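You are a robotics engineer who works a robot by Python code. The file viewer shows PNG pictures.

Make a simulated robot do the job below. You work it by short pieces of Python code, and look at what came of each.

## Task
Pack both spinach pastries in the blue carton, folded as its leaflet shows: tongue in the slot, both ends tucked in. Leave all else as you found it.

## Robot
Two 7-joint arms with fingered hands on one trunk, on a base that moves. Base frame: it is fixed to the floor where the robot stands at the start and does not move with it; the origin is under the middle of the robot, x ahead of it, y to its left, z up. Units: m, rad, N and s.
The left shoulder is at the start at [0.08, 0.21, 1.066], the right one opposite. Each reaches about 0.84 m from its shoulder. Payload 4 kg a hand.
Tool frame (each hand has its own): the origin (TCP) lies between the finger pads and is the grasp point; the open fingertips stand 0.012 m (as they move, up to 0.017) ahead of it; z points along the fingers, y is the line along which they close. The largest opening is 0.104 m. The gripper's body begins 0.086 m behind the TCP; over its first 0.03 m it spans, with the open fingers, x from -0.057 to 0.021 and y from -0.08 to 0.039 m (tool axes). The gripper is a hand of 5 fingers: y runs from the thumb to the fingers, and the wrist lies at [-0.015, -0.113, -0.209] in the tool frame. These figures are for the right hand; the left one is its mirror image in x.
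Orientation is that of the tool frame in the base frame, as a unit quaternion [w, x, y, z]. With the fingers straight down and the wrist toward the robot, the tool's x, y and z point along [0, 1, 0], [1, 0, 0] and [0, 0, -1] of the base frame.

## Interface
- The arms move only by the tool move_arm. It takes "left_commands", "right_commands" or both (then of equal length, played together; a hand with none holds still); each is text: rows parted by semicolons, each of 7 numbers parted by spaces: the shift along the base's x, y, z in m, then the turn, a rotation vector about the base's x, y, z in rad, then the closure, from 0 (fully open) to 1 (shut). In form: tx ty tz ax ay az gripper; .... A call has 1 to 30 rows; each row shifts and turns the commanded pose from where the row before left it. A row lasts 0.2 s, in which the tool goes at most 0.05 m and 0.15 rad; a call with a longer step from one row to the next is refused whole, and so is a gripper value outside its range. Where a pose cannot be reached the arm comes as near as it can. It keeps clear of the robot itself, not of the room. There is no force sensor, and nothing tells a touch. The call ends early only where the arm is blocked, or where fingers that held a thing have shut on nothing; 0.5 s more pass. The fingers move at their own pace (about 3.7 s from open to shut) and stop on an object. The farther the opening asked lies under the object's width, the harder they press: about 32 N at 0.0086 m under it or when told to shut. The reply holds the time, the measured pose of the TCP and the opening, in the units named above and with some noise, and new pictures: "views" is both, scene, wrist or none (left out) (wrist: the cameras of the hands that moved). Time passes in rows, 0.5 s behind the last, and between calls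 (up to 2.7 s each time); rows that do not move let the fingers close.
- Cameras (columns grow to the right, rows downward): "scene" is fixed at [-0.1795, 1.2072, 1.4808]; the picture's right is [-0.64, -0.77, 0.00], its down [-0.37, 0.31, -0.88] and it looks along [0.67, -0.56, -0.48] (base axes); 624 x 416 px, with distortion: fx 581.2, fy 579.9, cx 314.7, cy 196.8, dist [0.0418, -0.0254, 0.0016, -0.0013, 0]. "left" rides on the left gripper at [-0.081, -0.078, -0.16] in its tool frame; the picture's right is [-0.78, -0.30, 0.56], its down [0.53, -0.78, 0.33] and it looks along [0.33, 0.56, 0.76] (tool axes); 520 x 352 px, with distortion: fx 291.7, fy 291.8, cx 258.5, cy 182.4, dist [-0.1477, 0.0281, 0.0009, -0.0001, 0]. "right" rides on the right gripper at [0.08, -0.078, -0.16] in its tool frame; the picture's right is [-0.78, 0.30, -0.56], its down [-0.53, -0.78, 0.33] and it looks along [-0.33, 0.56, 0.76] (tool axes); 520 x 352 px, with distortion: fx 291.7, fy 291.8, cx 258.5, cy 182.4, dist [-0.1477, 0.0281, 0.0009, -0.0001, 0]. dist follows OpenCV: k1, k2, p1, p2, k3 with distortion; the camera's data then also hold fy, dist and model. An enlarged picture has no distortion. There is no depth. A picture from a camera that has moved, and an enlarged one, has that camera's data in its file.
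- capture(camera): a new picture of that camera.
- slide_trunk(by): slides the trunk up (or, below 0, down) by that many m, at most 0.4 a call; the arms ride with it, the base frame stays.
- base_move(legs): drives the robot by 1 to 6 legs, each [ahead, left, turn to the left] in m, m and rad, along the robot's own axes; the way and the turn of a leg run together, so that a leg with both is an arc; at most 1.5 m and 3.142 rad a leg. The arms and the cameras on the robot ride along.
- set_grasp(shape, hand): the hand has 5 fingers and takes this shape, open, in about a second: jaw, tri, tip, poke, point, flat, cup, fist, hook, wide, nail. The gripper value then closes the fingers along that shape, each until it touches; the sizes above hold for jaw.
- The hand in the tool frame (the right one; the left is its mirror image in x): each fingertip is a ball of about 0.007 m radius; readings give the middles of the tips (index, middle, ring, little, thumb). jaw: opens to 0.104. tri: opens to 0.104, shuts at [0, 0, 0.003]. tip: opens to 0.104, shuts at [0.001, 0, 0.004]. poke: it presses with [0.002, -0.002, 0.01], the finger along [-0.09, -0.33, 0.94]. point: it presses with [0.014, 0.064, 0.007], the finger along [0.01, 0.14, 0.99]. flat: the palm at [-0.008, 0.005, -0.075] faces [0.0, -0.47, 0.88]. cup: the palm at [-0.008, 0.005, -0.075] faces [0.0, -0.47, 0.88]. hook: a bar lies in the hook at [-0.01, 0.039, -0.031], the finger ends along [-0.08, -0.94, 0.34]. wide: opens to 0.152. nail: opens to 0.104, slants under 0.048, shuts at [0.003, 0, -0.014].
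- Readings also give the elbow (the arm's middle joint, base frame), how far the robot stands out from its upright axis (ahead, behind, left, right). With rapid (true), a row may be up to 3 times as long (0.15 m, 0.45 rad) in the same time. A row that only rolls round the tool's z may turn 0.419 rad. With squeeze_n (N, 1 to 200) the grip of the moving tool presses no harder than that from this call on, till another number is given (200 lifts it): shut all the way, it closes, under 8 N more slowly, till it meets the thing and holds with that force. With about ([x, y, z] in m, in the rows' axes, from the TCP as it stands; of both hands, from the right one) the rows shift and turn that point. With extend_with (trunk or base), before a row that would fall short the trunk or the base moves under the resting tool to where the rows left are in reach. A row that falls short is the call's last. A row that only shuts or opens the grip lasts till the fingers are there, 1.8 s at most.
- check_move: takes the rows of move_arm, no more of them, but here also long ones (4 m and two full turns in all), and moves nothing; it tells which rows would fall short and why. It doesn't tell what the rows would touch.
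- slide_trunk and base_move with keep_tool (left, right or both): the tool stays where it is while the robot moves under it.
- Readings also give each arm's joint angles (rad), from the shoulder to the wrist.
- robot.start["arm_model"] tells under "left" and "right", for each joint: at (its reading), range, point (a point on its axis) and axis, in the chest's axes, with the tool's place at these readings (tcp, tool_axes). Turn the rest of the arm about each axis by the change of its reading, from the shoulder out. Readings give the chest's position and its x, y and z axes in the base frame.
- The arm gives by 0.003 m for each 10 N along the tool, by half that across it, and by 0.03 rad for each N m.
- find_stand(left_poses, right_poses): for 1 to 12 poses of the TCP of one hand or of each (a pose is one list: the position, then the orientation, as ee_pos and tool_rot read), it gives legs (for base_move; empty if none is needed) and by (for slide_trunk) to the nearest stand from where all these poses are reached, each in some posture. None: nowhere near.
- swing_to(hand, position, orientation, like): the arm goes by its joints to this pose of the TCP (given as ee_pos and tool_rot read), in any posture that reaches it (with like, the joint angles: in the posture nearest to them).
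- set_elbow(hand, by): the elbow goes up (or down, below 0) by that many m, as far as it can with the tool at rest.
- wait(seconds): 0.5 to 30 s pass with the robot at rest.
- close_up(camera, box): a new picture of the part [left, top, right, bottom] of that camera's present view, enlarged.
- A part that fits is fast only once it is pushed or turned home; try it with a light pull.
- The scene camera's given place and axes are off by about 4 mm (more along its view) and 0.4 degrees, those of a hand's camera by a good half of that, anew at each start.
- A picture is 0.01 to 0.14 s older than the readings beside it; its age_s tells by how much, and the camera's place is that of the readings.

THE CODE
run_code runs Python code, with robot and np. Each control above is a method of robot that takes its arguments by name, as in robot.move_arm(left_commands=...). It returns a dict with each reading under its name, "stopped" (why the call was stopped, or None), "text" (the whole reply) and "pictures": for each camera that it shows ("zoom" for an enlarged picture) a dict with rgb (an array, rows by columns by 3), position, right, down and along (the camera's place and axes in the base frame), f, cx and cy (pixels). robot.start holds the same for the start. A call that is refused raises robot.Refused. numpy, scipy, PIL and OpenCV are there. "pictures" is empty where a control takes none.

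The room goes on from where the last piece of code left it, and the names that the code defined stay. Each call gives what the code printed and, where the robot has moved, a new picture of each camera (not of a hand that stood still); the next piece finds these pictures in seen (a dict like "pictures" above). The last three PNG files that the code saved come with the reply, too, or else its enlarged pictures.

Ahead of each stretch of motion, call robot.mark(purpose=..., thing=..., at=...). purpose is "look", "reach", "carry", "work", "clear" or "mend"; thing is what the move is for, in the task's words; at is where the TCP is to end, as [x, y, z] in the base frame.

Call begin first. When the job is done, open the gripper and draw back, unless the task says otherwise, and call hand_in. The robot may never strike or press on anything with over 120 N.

Request:
begin()

```text
The code runs in /workdir/runs/start0.
clock: 0.0
left_ee_pos: [0.4127, 0.4026, 0.9822]
left_tool_rot: [0.0, 0.707, 0.707, -0.001]
left_grip_width: 0.1036
left_shape: jaw
left_fingertips: [[-0.006, 0.0582, 0.003], [0.0111, 0.0585, 0.0037], [0.0276, 0.0589, 0.0], [0.043, 0.0575, -0.0196], [0.0004, -0.059, 0.0016]]
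left_joint angles: [1.197, 1.141, -0.504, 1.871, 1.08, -2.012, 0.103]
left_elbow: [0.1704, 0.4621, 0.9272]
right_ee_pos: [0.4216, 0.0661, 0.9344]
right_tool_rot: [0.0, 0.707, 0.707, -0.001]
right_grip_width: 0.1038
right_shape: jaw
right_fingertips: [[0.0063, 0.0575, 0.0032], [-0.0113, 0.0589, 0.004], [-0.0283, 0.0587, 0.0], [-0.0427, 0.0569, -0.0183], [0.0, -0.0584, 0.0023]]
right_joint angles: [-1.08, 0.944, 0.291, 1.752, -0.798, -2.012, 0.251]
right_elbow: [0.1844, -0.0016, 0.8763]
trunk travel left (down, up): [-0.441, 0.399]
robot x, y, heading: [-0.0022, 0.0025, 0.001]
stands out: [0.499, 0.27, 0.53, 0.298]
chest position: [0.0028, 0.0015, 1.0651]
chest axes: [[1.0, 0.0, -0.002], [0.0, 1.0, -0.0019], [0.002, 0.0019, 1.0]]
at 0 s; pictures: scene, right, left
```

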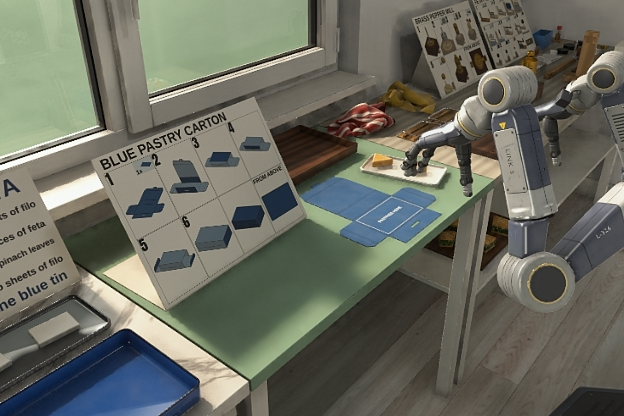

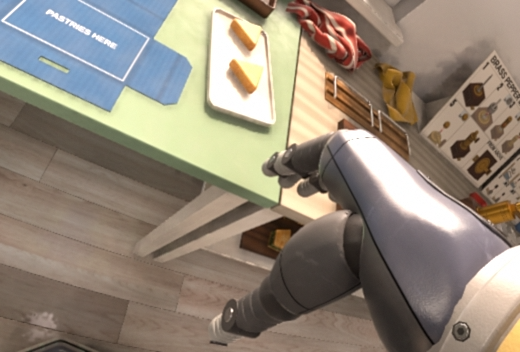

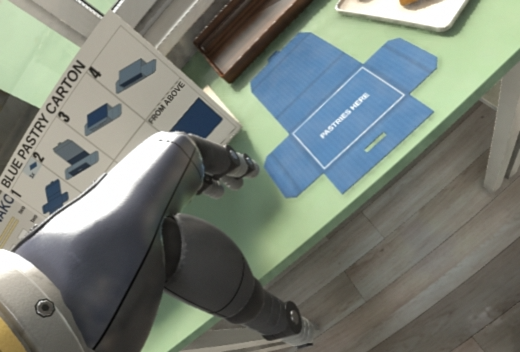

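```python
from PIL import Image
import json
def save(p,name): Image.fromarray(p['rgb']).save(name)
r=robot.close_up(camera='scene',box=[90,90,310,310]); print(r['text']); save(r['pictures']['zoom'],'a.png')
r=robot.close_up(camera='scene',box=[290,140,460,255]); save(r['pictures']['zoom'],'b.png')
r=robot.close_up(camera='left',box=[235,15,455,215]); save(r['pictures']['zoom'],'c.png')
print(robot.start.keys()); print(robot.start['arm_model'])
print({k:(v if k!='rgb' else v.shape) for k,v in r['pictures']['zoom'].items()})
for c,p in robot.start['pictures'].items(): print(c,{k:(v if k!='rgb' else v.shape) for k,v in p.items()})
```

```text
1.88 times; it has an f, cx and cy of its own
dict_keys(['stopped', 'text', 'clock', 'left_ee_pos', 'left_tool_rot', 'left_grip_width', 'left_shape', 'left_fingertips', 'left_joint angles', 'left_elbow', 'right_ee_pos', 'right_tool_rot', 'right_grip_width', 'right_shape', 'right_fingertips', 'right_joint angles', 'right_elbow', 'trunk travel left (down, up)', 'robot x, y, heading', 'stands out', 'chest position', 'chest axes', 'pictures', 'arm_model'])
{'left': {'at': [1.19817, 1.14092, -0.50492, 1.87029, 1.08088, -2.01306, 0.10297], 'range': [[-1.8675, 1.8675], [-1.15192, 2.16421], [-2.56563, 2.56563], [0.03491, 2.56563], [-2.86234, 2.86234], [-2.00713, 2.00713], [-3.00197, 3.00197]], 'point': [[0.0777, 0.2079, 0.0706], [0.0779, 0.208, 0.0006], [0.1077, 0.2843, -0.0367], [0.1658, 0.459, -0.1397], [0.2, 0.4327, -0.0516], [0.2934, 0.4133, 0.1287], [0.3357, 0.4134, 0.0729]], 'axis': [[-0.002, -0.0019, 1.0], [0.9314, -0.3641, 0.0012], [-0.3318, -0.8474, 0.4145], [0.7426, -0.5056, -0.4392], [-0.4579, 0.0952, -0.8839], [-0.0817, -0.9945, -0.0647], [-0.6041, -0.0022, 0.7969]], 'slides': [False, False, False, False, False, False, False], 'tcp':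 [0.4075, 0.3989, -0.0802], 'tool_axes': [[-0.0001, 1.0, 0.0027], [1.0, 0.0001, 0.0029], [0.0029, 0.0027, -1.0]]}, 'right': {'at': [-1.07949, 0.94492, 0.29217, 1.75231, -0.79709, -2.01271, 0.25098], 'range': [[-1.8675, 1.8675], [-1.15192, 2.16421], [-2.56563, 2.56563], [0.03491, 2.56563], [-2.86234, 2.86234], [-2.00713, 2.00713], [-3.00197, 3.00197]], 'point': [[0.0777, -0.2121, 0.0699], [0.0779, -0.212, -0.0001], [0.1124, -0.1476, -0.0527], [0.1826, -0.0044, -0.1908], [0.2154, 0.0015, -0.0986], [0.305, 0.0469, 0.079], [0.3473, 0.047, 0.0232]], 'axis': [[0.002, 0.0019, -1.0], [0.8817, -0.4717, 0.0009], [0.3835, 0.7157, -0.5837], [0.7652, -0.6001, -0.2331], [0.4394, 0.2222, 0.8704], [0.1981, -0.969, 0.1474], [0.6041, 0.0023, -0.7969]], 'slides': [False, False, False, False, False, False, False], 'tcp': [0.4191, 0.0625, -0.1299], 'tool_axes': [[-0.0002, 1.0, 0.0028], [1.0, 0.0002, 0.0029], [0.0029, 0.0028, -1.0]]}}
{'position': array([0.3334, 0.32  , 1.1423]), 'right': array([-0.295 , -0.7772, -0.5559]), 'down': array([-0.778 ,  0.5331, -0.3325]), 'along': array([ 0.5546,  0.3345, -0.7619]), 'f': 455.7, 'cx': 104.3, 'cy': 298.3, 'age_s': 0.05, 'rgb': (353, 520, 3)}
scene {'position': array([-0.1795,  1.2072,  1.4808]), 'right': array([-0.6383, -0.7698,  0.    ]), 'down': array([-0.3715,  0.308 , -0.8758]), 'along': array([ 0.6742, -0.559 , -0.4826]), 'f': 581.2, 'cx': 314.7, 'cy': 196.8, 'fy': 579.9, 'dist': array([ 0.0418, -0.0254,  0.0016, -0.0013,  0.    ]), 'model': 'radial', 'age_s': 0.088, 'rgb': (416, 624, 3)}
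right {'position': array([0.3453, 0.1474, 1.0941]), 'right': array([ 0.2976, -0.7749,  0.5576]), 'down': array([-0.7765, -0.5363, -0.3309]), 'along': array([ 0.5555, -0.3344, -0.7613]), 'f': 291.7, 'cx': 258.5, 'cy': 182.4, 'fy': 291.8, 'dist': array([-1.477e-01,  2.810e-02,  9.000e-04, -1.000e-04,  0.000e+00]), 'model': 'radial', 'age_s': 0.027, 'rgb': (352, 520, 3)}
left {'position': array([0.3334, 0.32  , 1.1423]), 'right': array([-0.295 , -0.7772, -0.5559]), 'down': array([-0.778 ,  0.5331, -0.3325]), 'along': array([ 0.5546,  0.3345, -0.7619]), 'f': 291.7, 'cx': 258.5, 'cy': 182.4, 'fy': 291.8, 'dist': array([-1.477e-01,  2.810e-02,  9.000e-04, -1.000e-04,  0.000e+00]), 'model': 'radial', 'age_s': 0.05, 'rgb': (352, 520, 3)}
at 0 s; pictures: a.png, b.png, c.png
```

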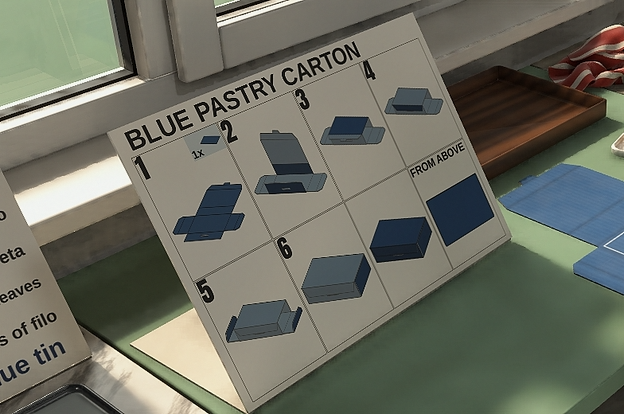

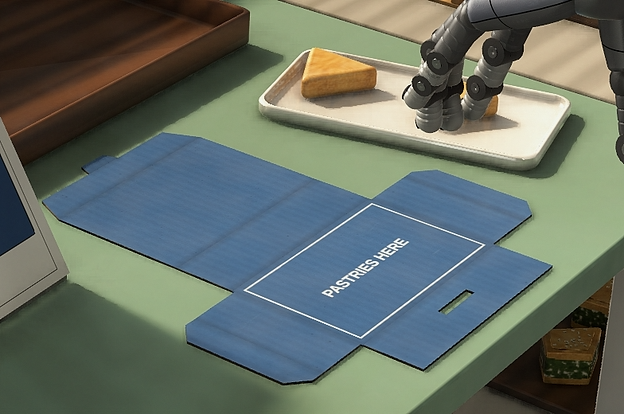

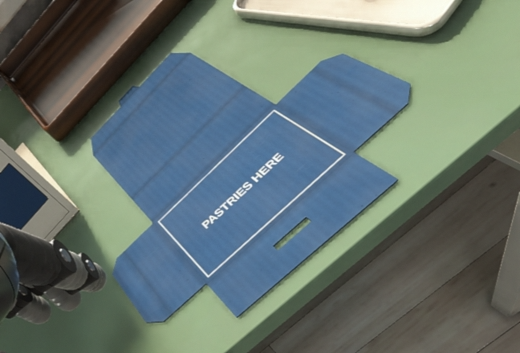

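```python
def zoom(cam,box,name=None):
    r=robot.close_up(camera=cam,box=box); p=r['pictures']['zoom']
    if name: save(p,name)
    return p
zoom('scene',[110,150,220,225],'a.png')
zoom('scene',[190,118,290,184],'b.png')
zoom('scene',[140,215,245,285],'c.png')
```

```text
at 0 s; pictures: a.png, b.png, c.png
```

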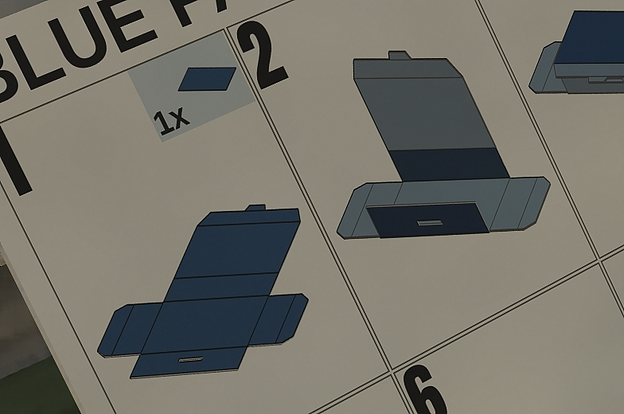

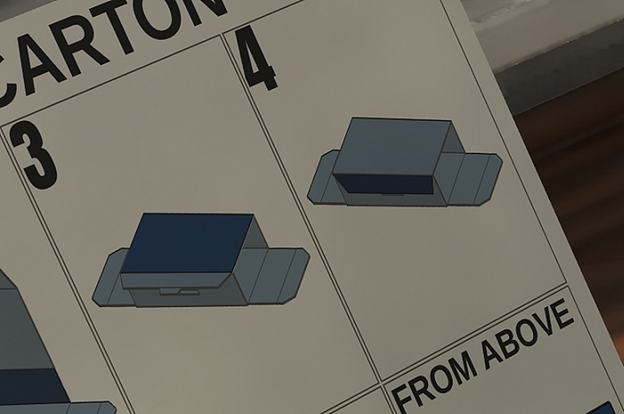

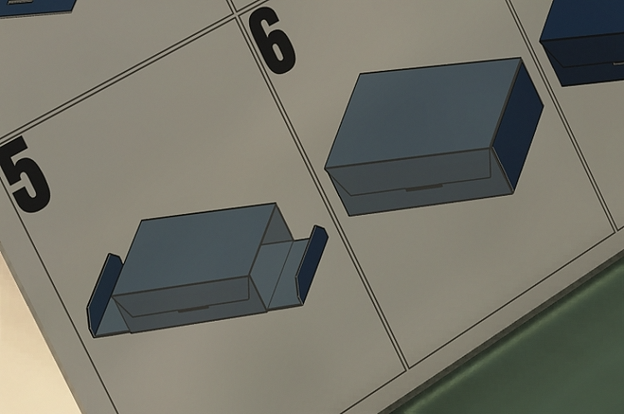

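```python
zoom('left',[40,30,190,170],'a.png')
zoom('scene',[225,170,305,235],'b.png')
zoom('right',[185,0,305,135],'c.png')
```

```text
at 0 s; pictures: a.png, b.png, c.png
```

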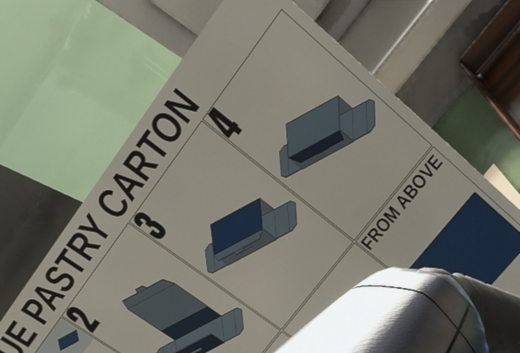

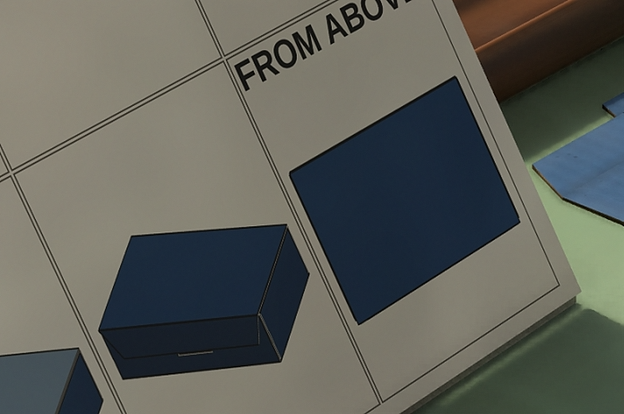

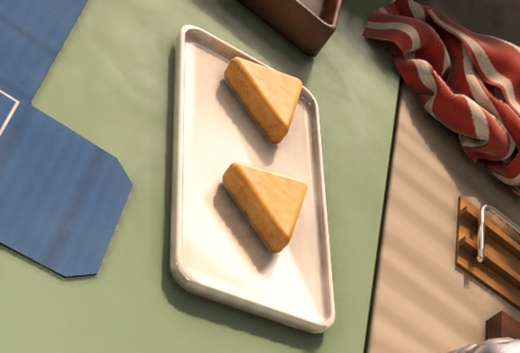

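```python
zoom('scene',[0,150,200,416],'a.png')
zoom('scene',[400,190,520,290],'b.png')
zoom('right',[0,0,200,130],'c.png')
```

```text
at 0 s; pictures: a.png, b.png, c.png
```

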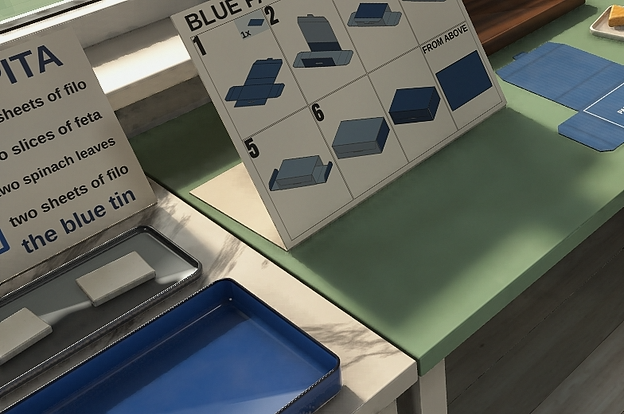

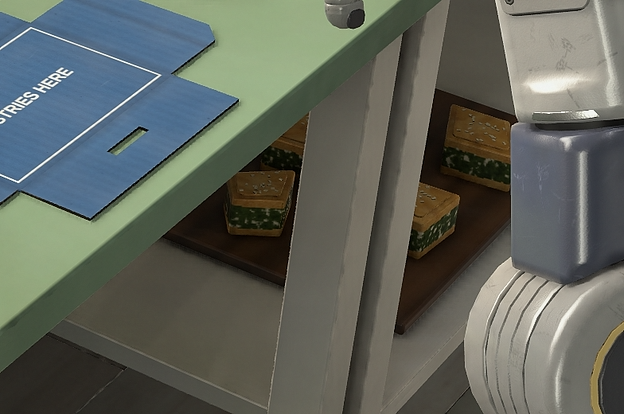

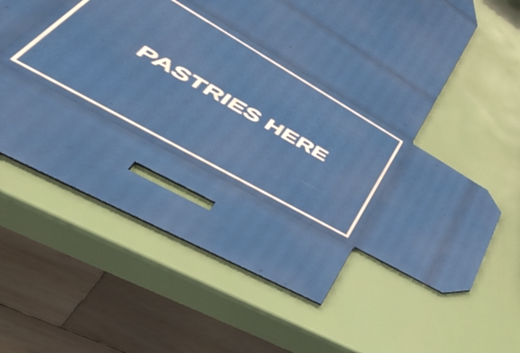

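```python
import cv2
from scipy.spatial.transform import Rotation as Rot
np.set_printoptions(precision=4,suppress=True,linewidth=150)
def ray(p,u,v):
    if 'dist' in p:
        K=np.array([[p['f'],0,p['cx']],[0,p.get('fy',p['f']),p['cy']],[0,0,1]])
        x,y=cv2.undistortPoints(np.array([[[u,v]]],float),K,np.array(p['dist']))[0,0]
    else:
        x=(u-p['cx'])/p['f']; y=(v-p['cy'])/p['f']
    d=p['along']+x*p['right']+y*p['down']
    return np.array(p['position']),d/np.linalg.norm(d)
def proj(p,X):
    X=np.atleast_2d(X)-p['position']
    x=X@p['right']/(X@p['along']); y=X@p['down']/(X@p['along'])
    if 'dist' in p:
        k1,k2,p1,p2,k3=p['dist']; r2=x*x+y*y
        s=1+k1*r2+k2*r2**2+k3*r2**3
        x,y=x*s+2*p1*x*y+p2*(r2+2*x*x), y*s+p1*(r2+2*y*y)+2*p2*x*y
    return np.stack([p['cx']+p['f']*x,p['cy']+p.get('fy',p['f'])*y],-1)
def onz(p,u,v,z):
    o,d=ray(p,u,v); return o+d*(z-o[2])/d[2]
def tri(obs):
    A=np.zeros((3,3));b=np.zeros(3);rs=[]
    for p,u,v in obs:
        o,d=ray(p,u,v);M=np.eye(3)-np.outer(d,d);A+=M;b+=M@o;rs.append((o,M))
    X=np.linalg.solve(A,b)
    return X,[float(np.linalg.norm(M@(X-o))) for o,M in rs]
zs=zoom('scene',[290,140,460,255]); zl=zoom('left',[235,15,455,215]); zr=zoom('right',[0,0,200,130])
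pts={'wFR':[(zs,485,244),(zl,345,154),(zr,348,236)],
'wFL':[(zs,362,337),(zl,208,277),(zr,12,60)],
'wBR':[(zs,372,204),(zl,274,110),(zr,402,141)],
'wBL':[(zs,245,291),(zl,159,222)],
'fR':[(zs,552,266),(zl,398,180),(zr,320,304)],
'fL':[(zs,424,370),(zl,237,318)],
}
for k,o in pts.items(): print(k,*tri(o))
```

```text
wFR [0.5843 0.2294 0.7802] [0.004516883603725964, 0.005316173447368968, 0.001269969984840715]
wFL [0.5556 0.378  0.7804] [0.004383268395470752, 0.00499243649591723, 0.0011254207925006192]
wBR [0.6739 0.2459 0.7786] [0.0037693609656242006, 0.00499161173995852, 0.001683181235495164]
wBL [0.6465 0.3933 0.7763] [0.004290302120329581, 0.004290302120329524]
fR [0.5368 0.2163 0.7799] [0.0052159337671061805, 0.005578216478479419, 0.0011637270024175501]
fL [0.5077 0.3729 0.7775] [0.004907708372418936, 0.004907708372419124]
at 0 s; pictures: 014_zoom.png, 015_zoom.png, 016_zoom.png
```

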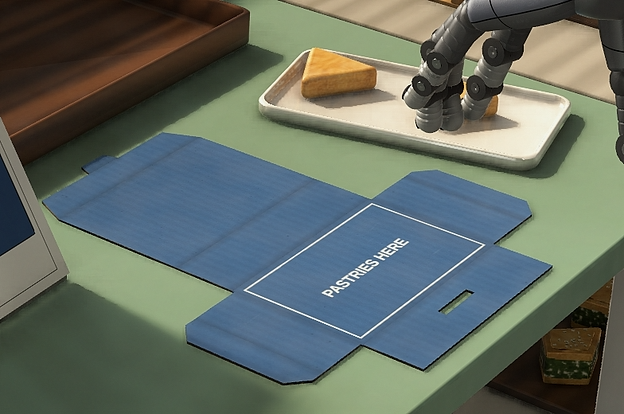

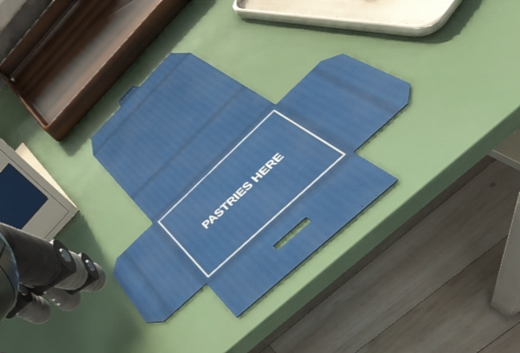

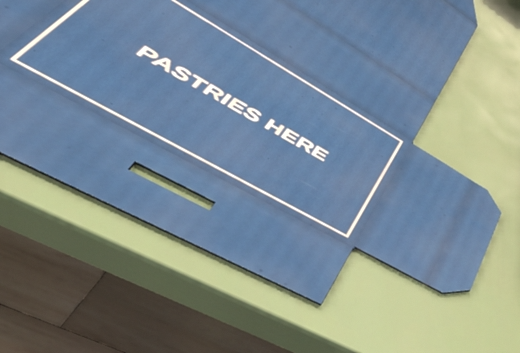

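```python
for k,o in pts.items():
    if len(o)==3: print(k,*tri(o[1:]))
def ortho(pics,origin,ang,z,ur,vr,res):
    # u: toward back of the carton (image up), v: left (image left)
    eu=np.array([np.cos(ang),np.sin(ang),0]);ev=np.array([-np.sin(ang),np.cos(ang),0])
    us=np.arange(ur[1],ur[0],-res);vs=np.arange(vr[1],vr[0],-res)
    U,V=np.meshgrid(us,vs,indexing='ij')
    X=np.array([origin[0],origin[1],z])+U[...,None]*eu+V[...,None]*ev
    out=np.zeros(U.shape+(3,),np.uint8)
    for p in pics:
        uv=proj(p,X.reshape(-1,3)).reshape(U.shape+(2,)).astype(np.float32)
        h,w=p['rgb'].shape[:2]
        m=(uv[...,0]>1)&(uv[...,0]<w-2)&(uv[...,1]>1)&(uv[...,1]<h-2)
        im=cv2.remap(p['rgb'],uv[...,0],uv[...,1],cv2.INTER_CUBIC)
        out[m]=im[m]
    return out
def grid(im,ur,vr,res,step=0.02):
    im=im.copy()
    for u in np.arange(np.ceil(ur[0]/step)*step,ur[1],step):
        r=int(round((ur[1]-u)/res)); cv2.line(im,(0,r),(12,r),(255,255,0),1); cv2.putText(im,'%d'%round(u*1000),(14,r+4),0,0.4,(255,255,0),1)
        for v in np.arange(np.ceil(vr[0]/step)*step,vr[1],step):
            c=int(round((vr[1]-v)/res)); cv2.circle(im,(c,r),1,(255,255,0),-1)
    for v in np.arange(np.ceil(vr[0]/step)*step,vr[1],step):
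        c=int(round((vr[1]-v)/res)); cv2.line(im,(c,0),(c,12),(255,255,0),1); cv2.putText(im,'%d'%round(v*1000),(c-12,24),0,0.4,(255,255,0),1)
    return im
tl=[zoom('left',[x,y,x+110,y+75]) for x in (240,335) for y in (20,80,140)]
ts=[zoom('scene',[x,y,x+104,y+69]) for x in (292,360) for y in (145,190)]
tr=[zoom('right',[x,y,x+110,y+75]) for x in (0,95,190) for y in (0,60)]
c0=np.array([0.615,0.312]);a0=np.radians(10.7)
ur=(-0.14,0.28);vr=(-0.2,0.2);res=0.0004
for n,t in (('a',tl),('b',ts),('c',tr)):
    Image.fromarray(grid(ortho(t,c0,a0,0.78,ur,vr,res),ur,vr,res)).save(n+'.png')
```

```text
wFR [0.5757 0.2284 0.7888] [0.0019216419258311457, 0.0019216419258311268]
wFL [0.549  0.374  0.7869] [0.0020322794076218925, 0.0020322794076219116]
wBR [0.6627 0.2447 0.7877] [0.0018454438619677927, 0.0018454438619676164]
fR [0.5289 0.2154 0.789 ] [0.0017190130983752898, 0.0017190130983751927]
at 0 s; pictures: a.png, b.png, c.png
```

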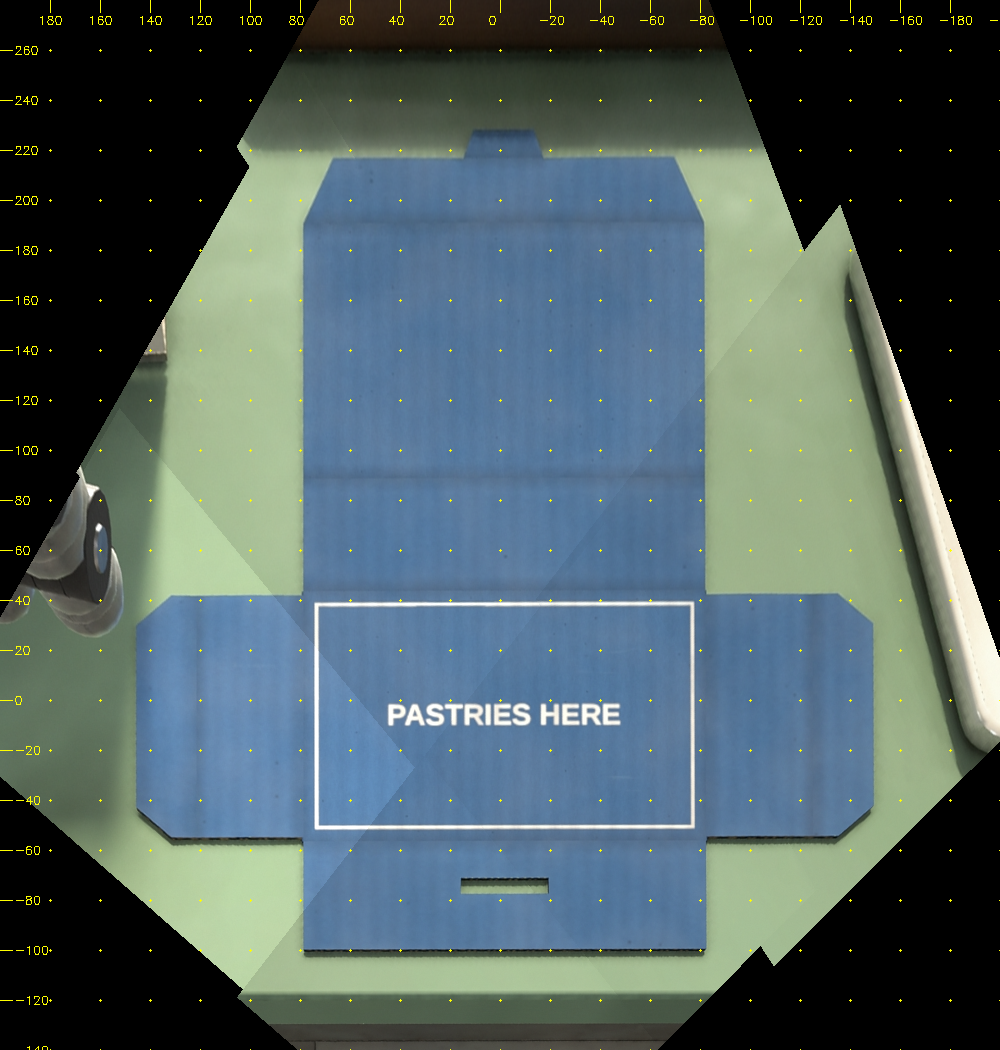

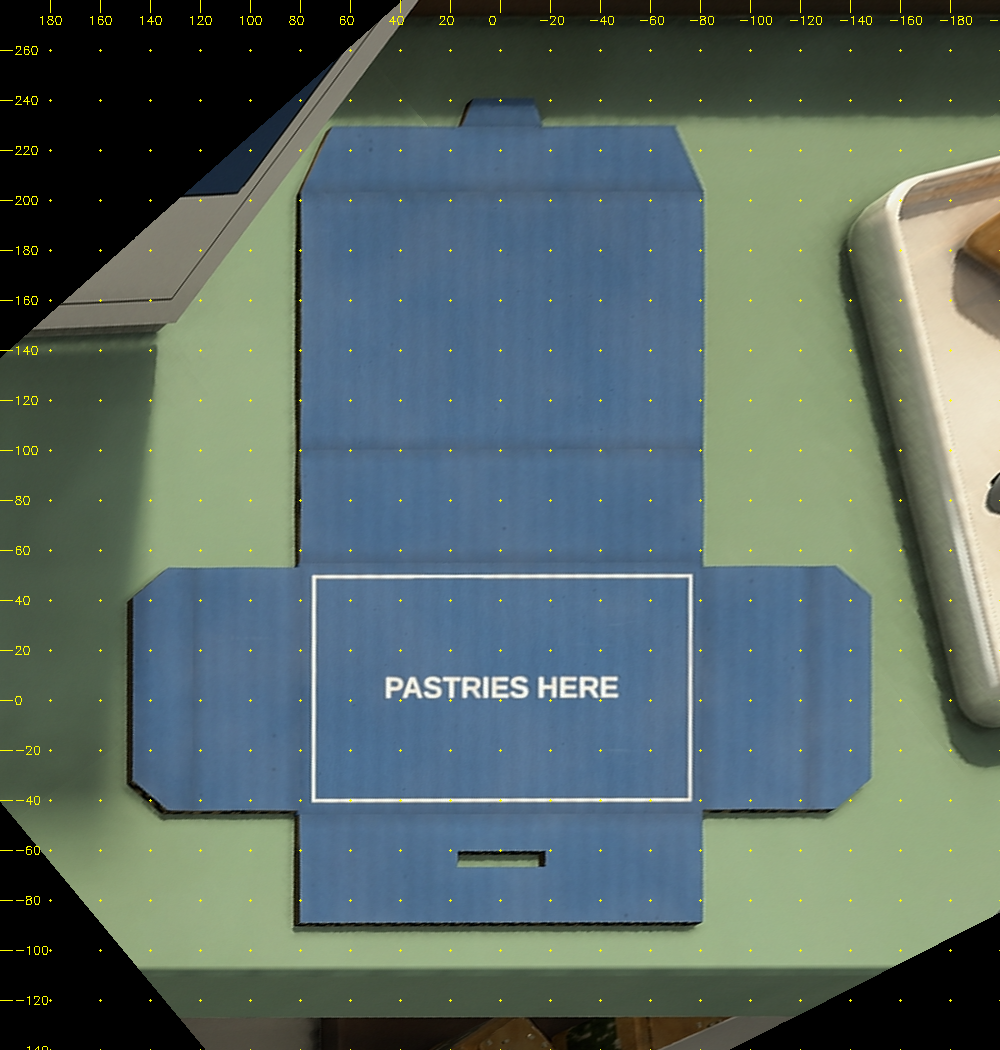

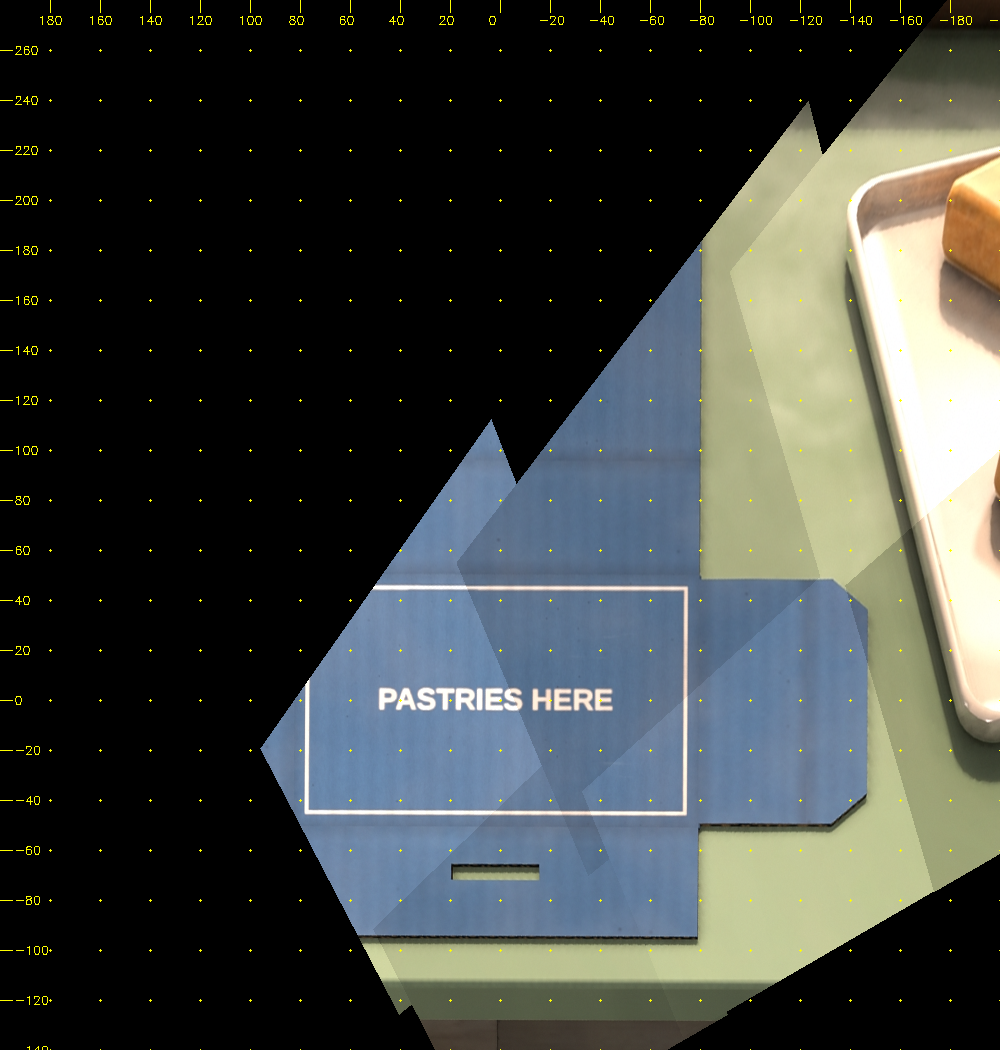

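```python
def mosaic(ps,name,cols=2):
    ims=[p['rgb'] if isinstance(p,dict) else p for p in ps]
    h=max(i.shape[0] for i in ims);w=max(i.shape[1] for i in ims)
    rows=(len(ims)+cols-1)//cols
    M=np.zeros((rows*h,cols*w,3),np.uint8)
    for k,i in enumerate(ims):
        M[(k//cols)*h:(k//cols)*h+i.shape[0],(k%cols)*w:(k%cols)*w+i.shape[1]]=i
    Image.fromarray(M).save(name)
def zc(cam,u,v,w):
    W,H=(624,416) if cam=='scene' else (520,352)
    h=w*H/W
    l=int(round(min(max(u-w/2,0),W-w)));t=int(round(min(max(v-h/2,0),H-h)))
    return zoom(cam,[l,t,int(l+w),int(min(H,round(t+h)))])
mosaic([zc('scene',222,159,48),zc('scene',256,145,48),zc('scene',186,177,70),zc('scene',175,262,56)],'a.png')
mosaic([zc('scene',320,188,50),zc('scene',362,236,56),zc('scene',420,225,60),zc('left',292,68,50)],'b.png')
mosaic([zc('left',295,325,80),zc('left',230,170,90),zc('right',232,322,80),zc('right',295,170,90)],'c.png')
```

```text
at 0 s; pictures: a.png, b.png, c.png
```

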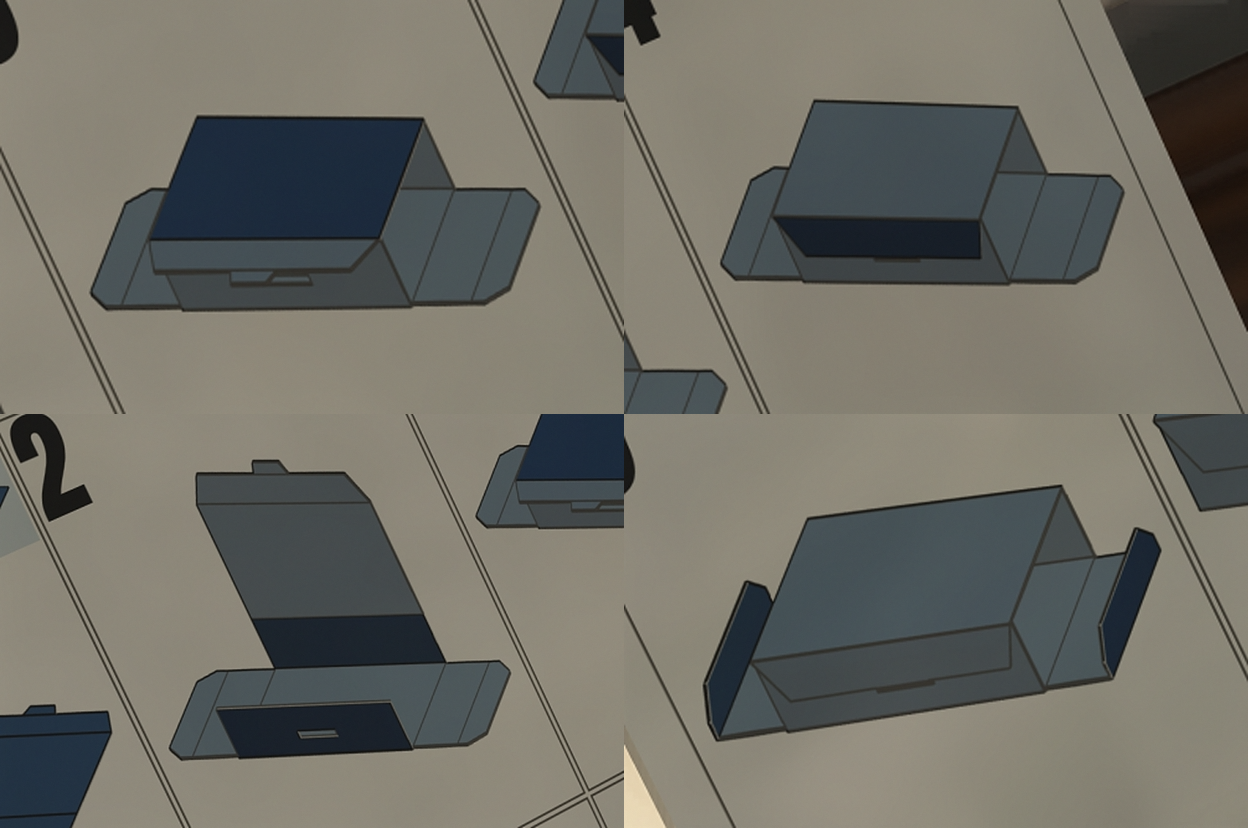

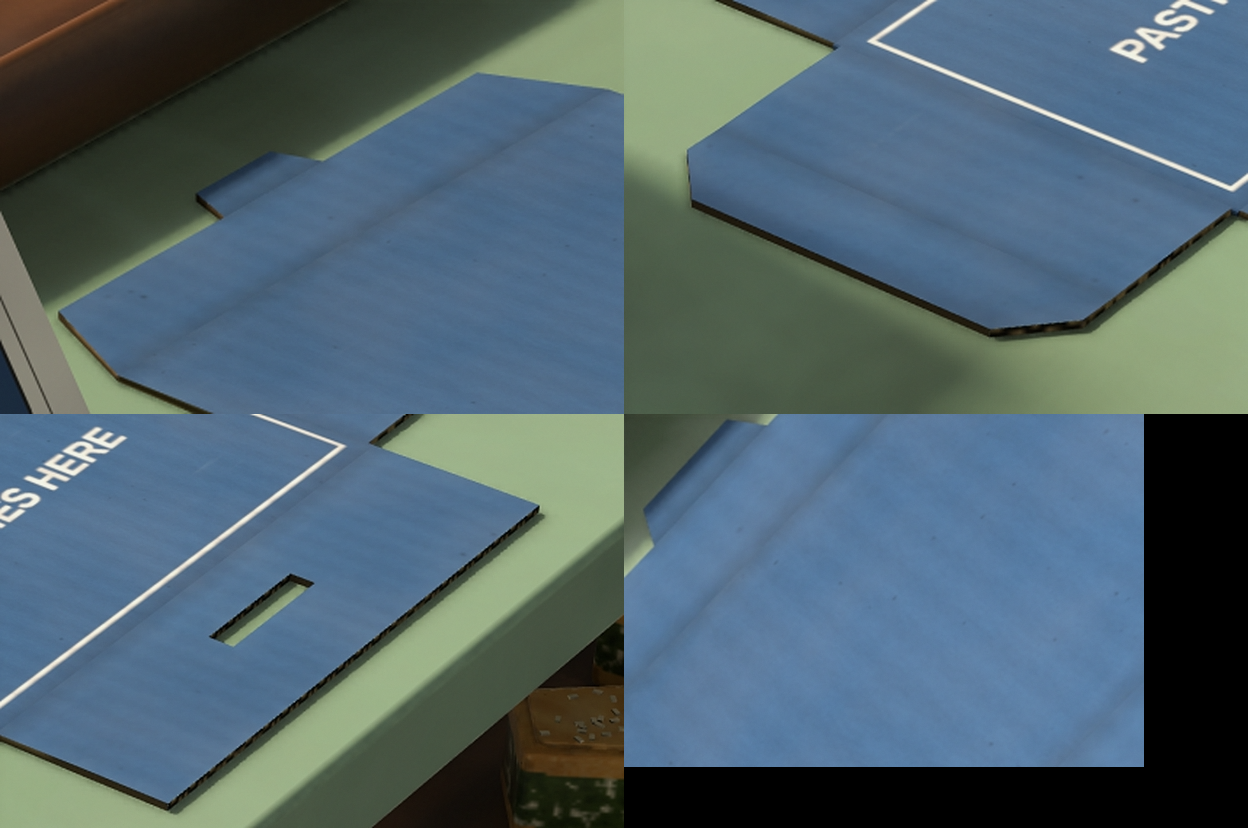

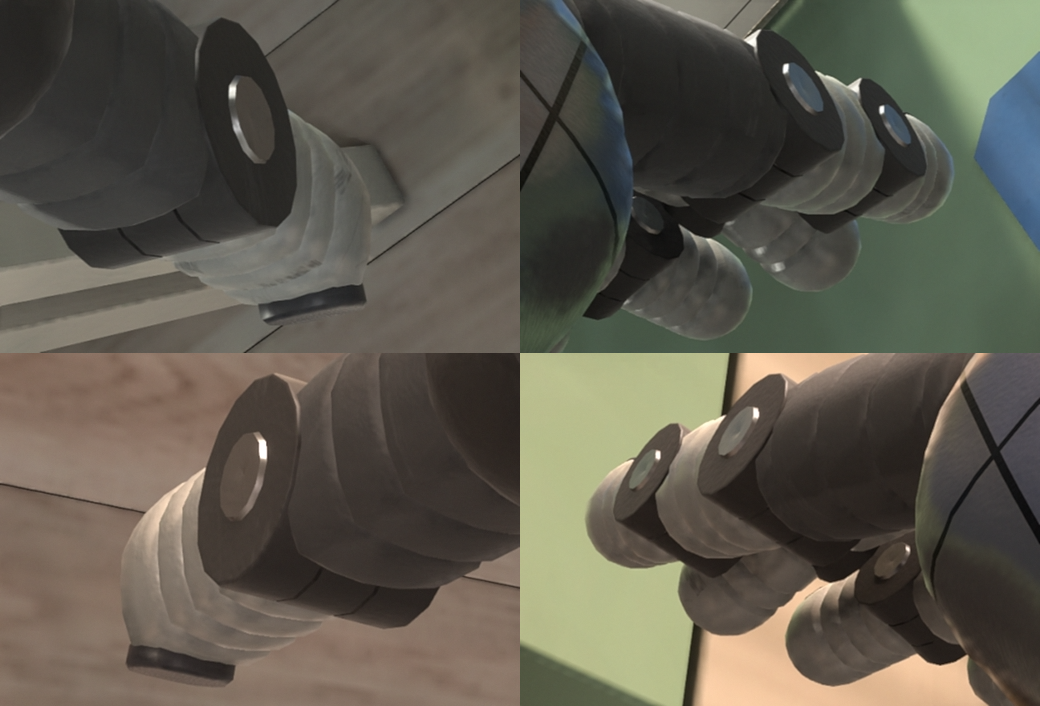

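```python
h1=zc('scene',418,160,60);h2=zc('scene',466,182,50);h3=zc('scene',465,135,210);h4=zc('scene',556,150,60)
mosaic([h1,h2,h3,h4],'a.png')
pr=zc('right',245,55,130);ps=zc('scene',398,166,70);pl=zc('left',410,0,120)
mosaic([pr,ps,pl],'b.png')
```

```text
at 0 s; pictures: a.png, b.png
```

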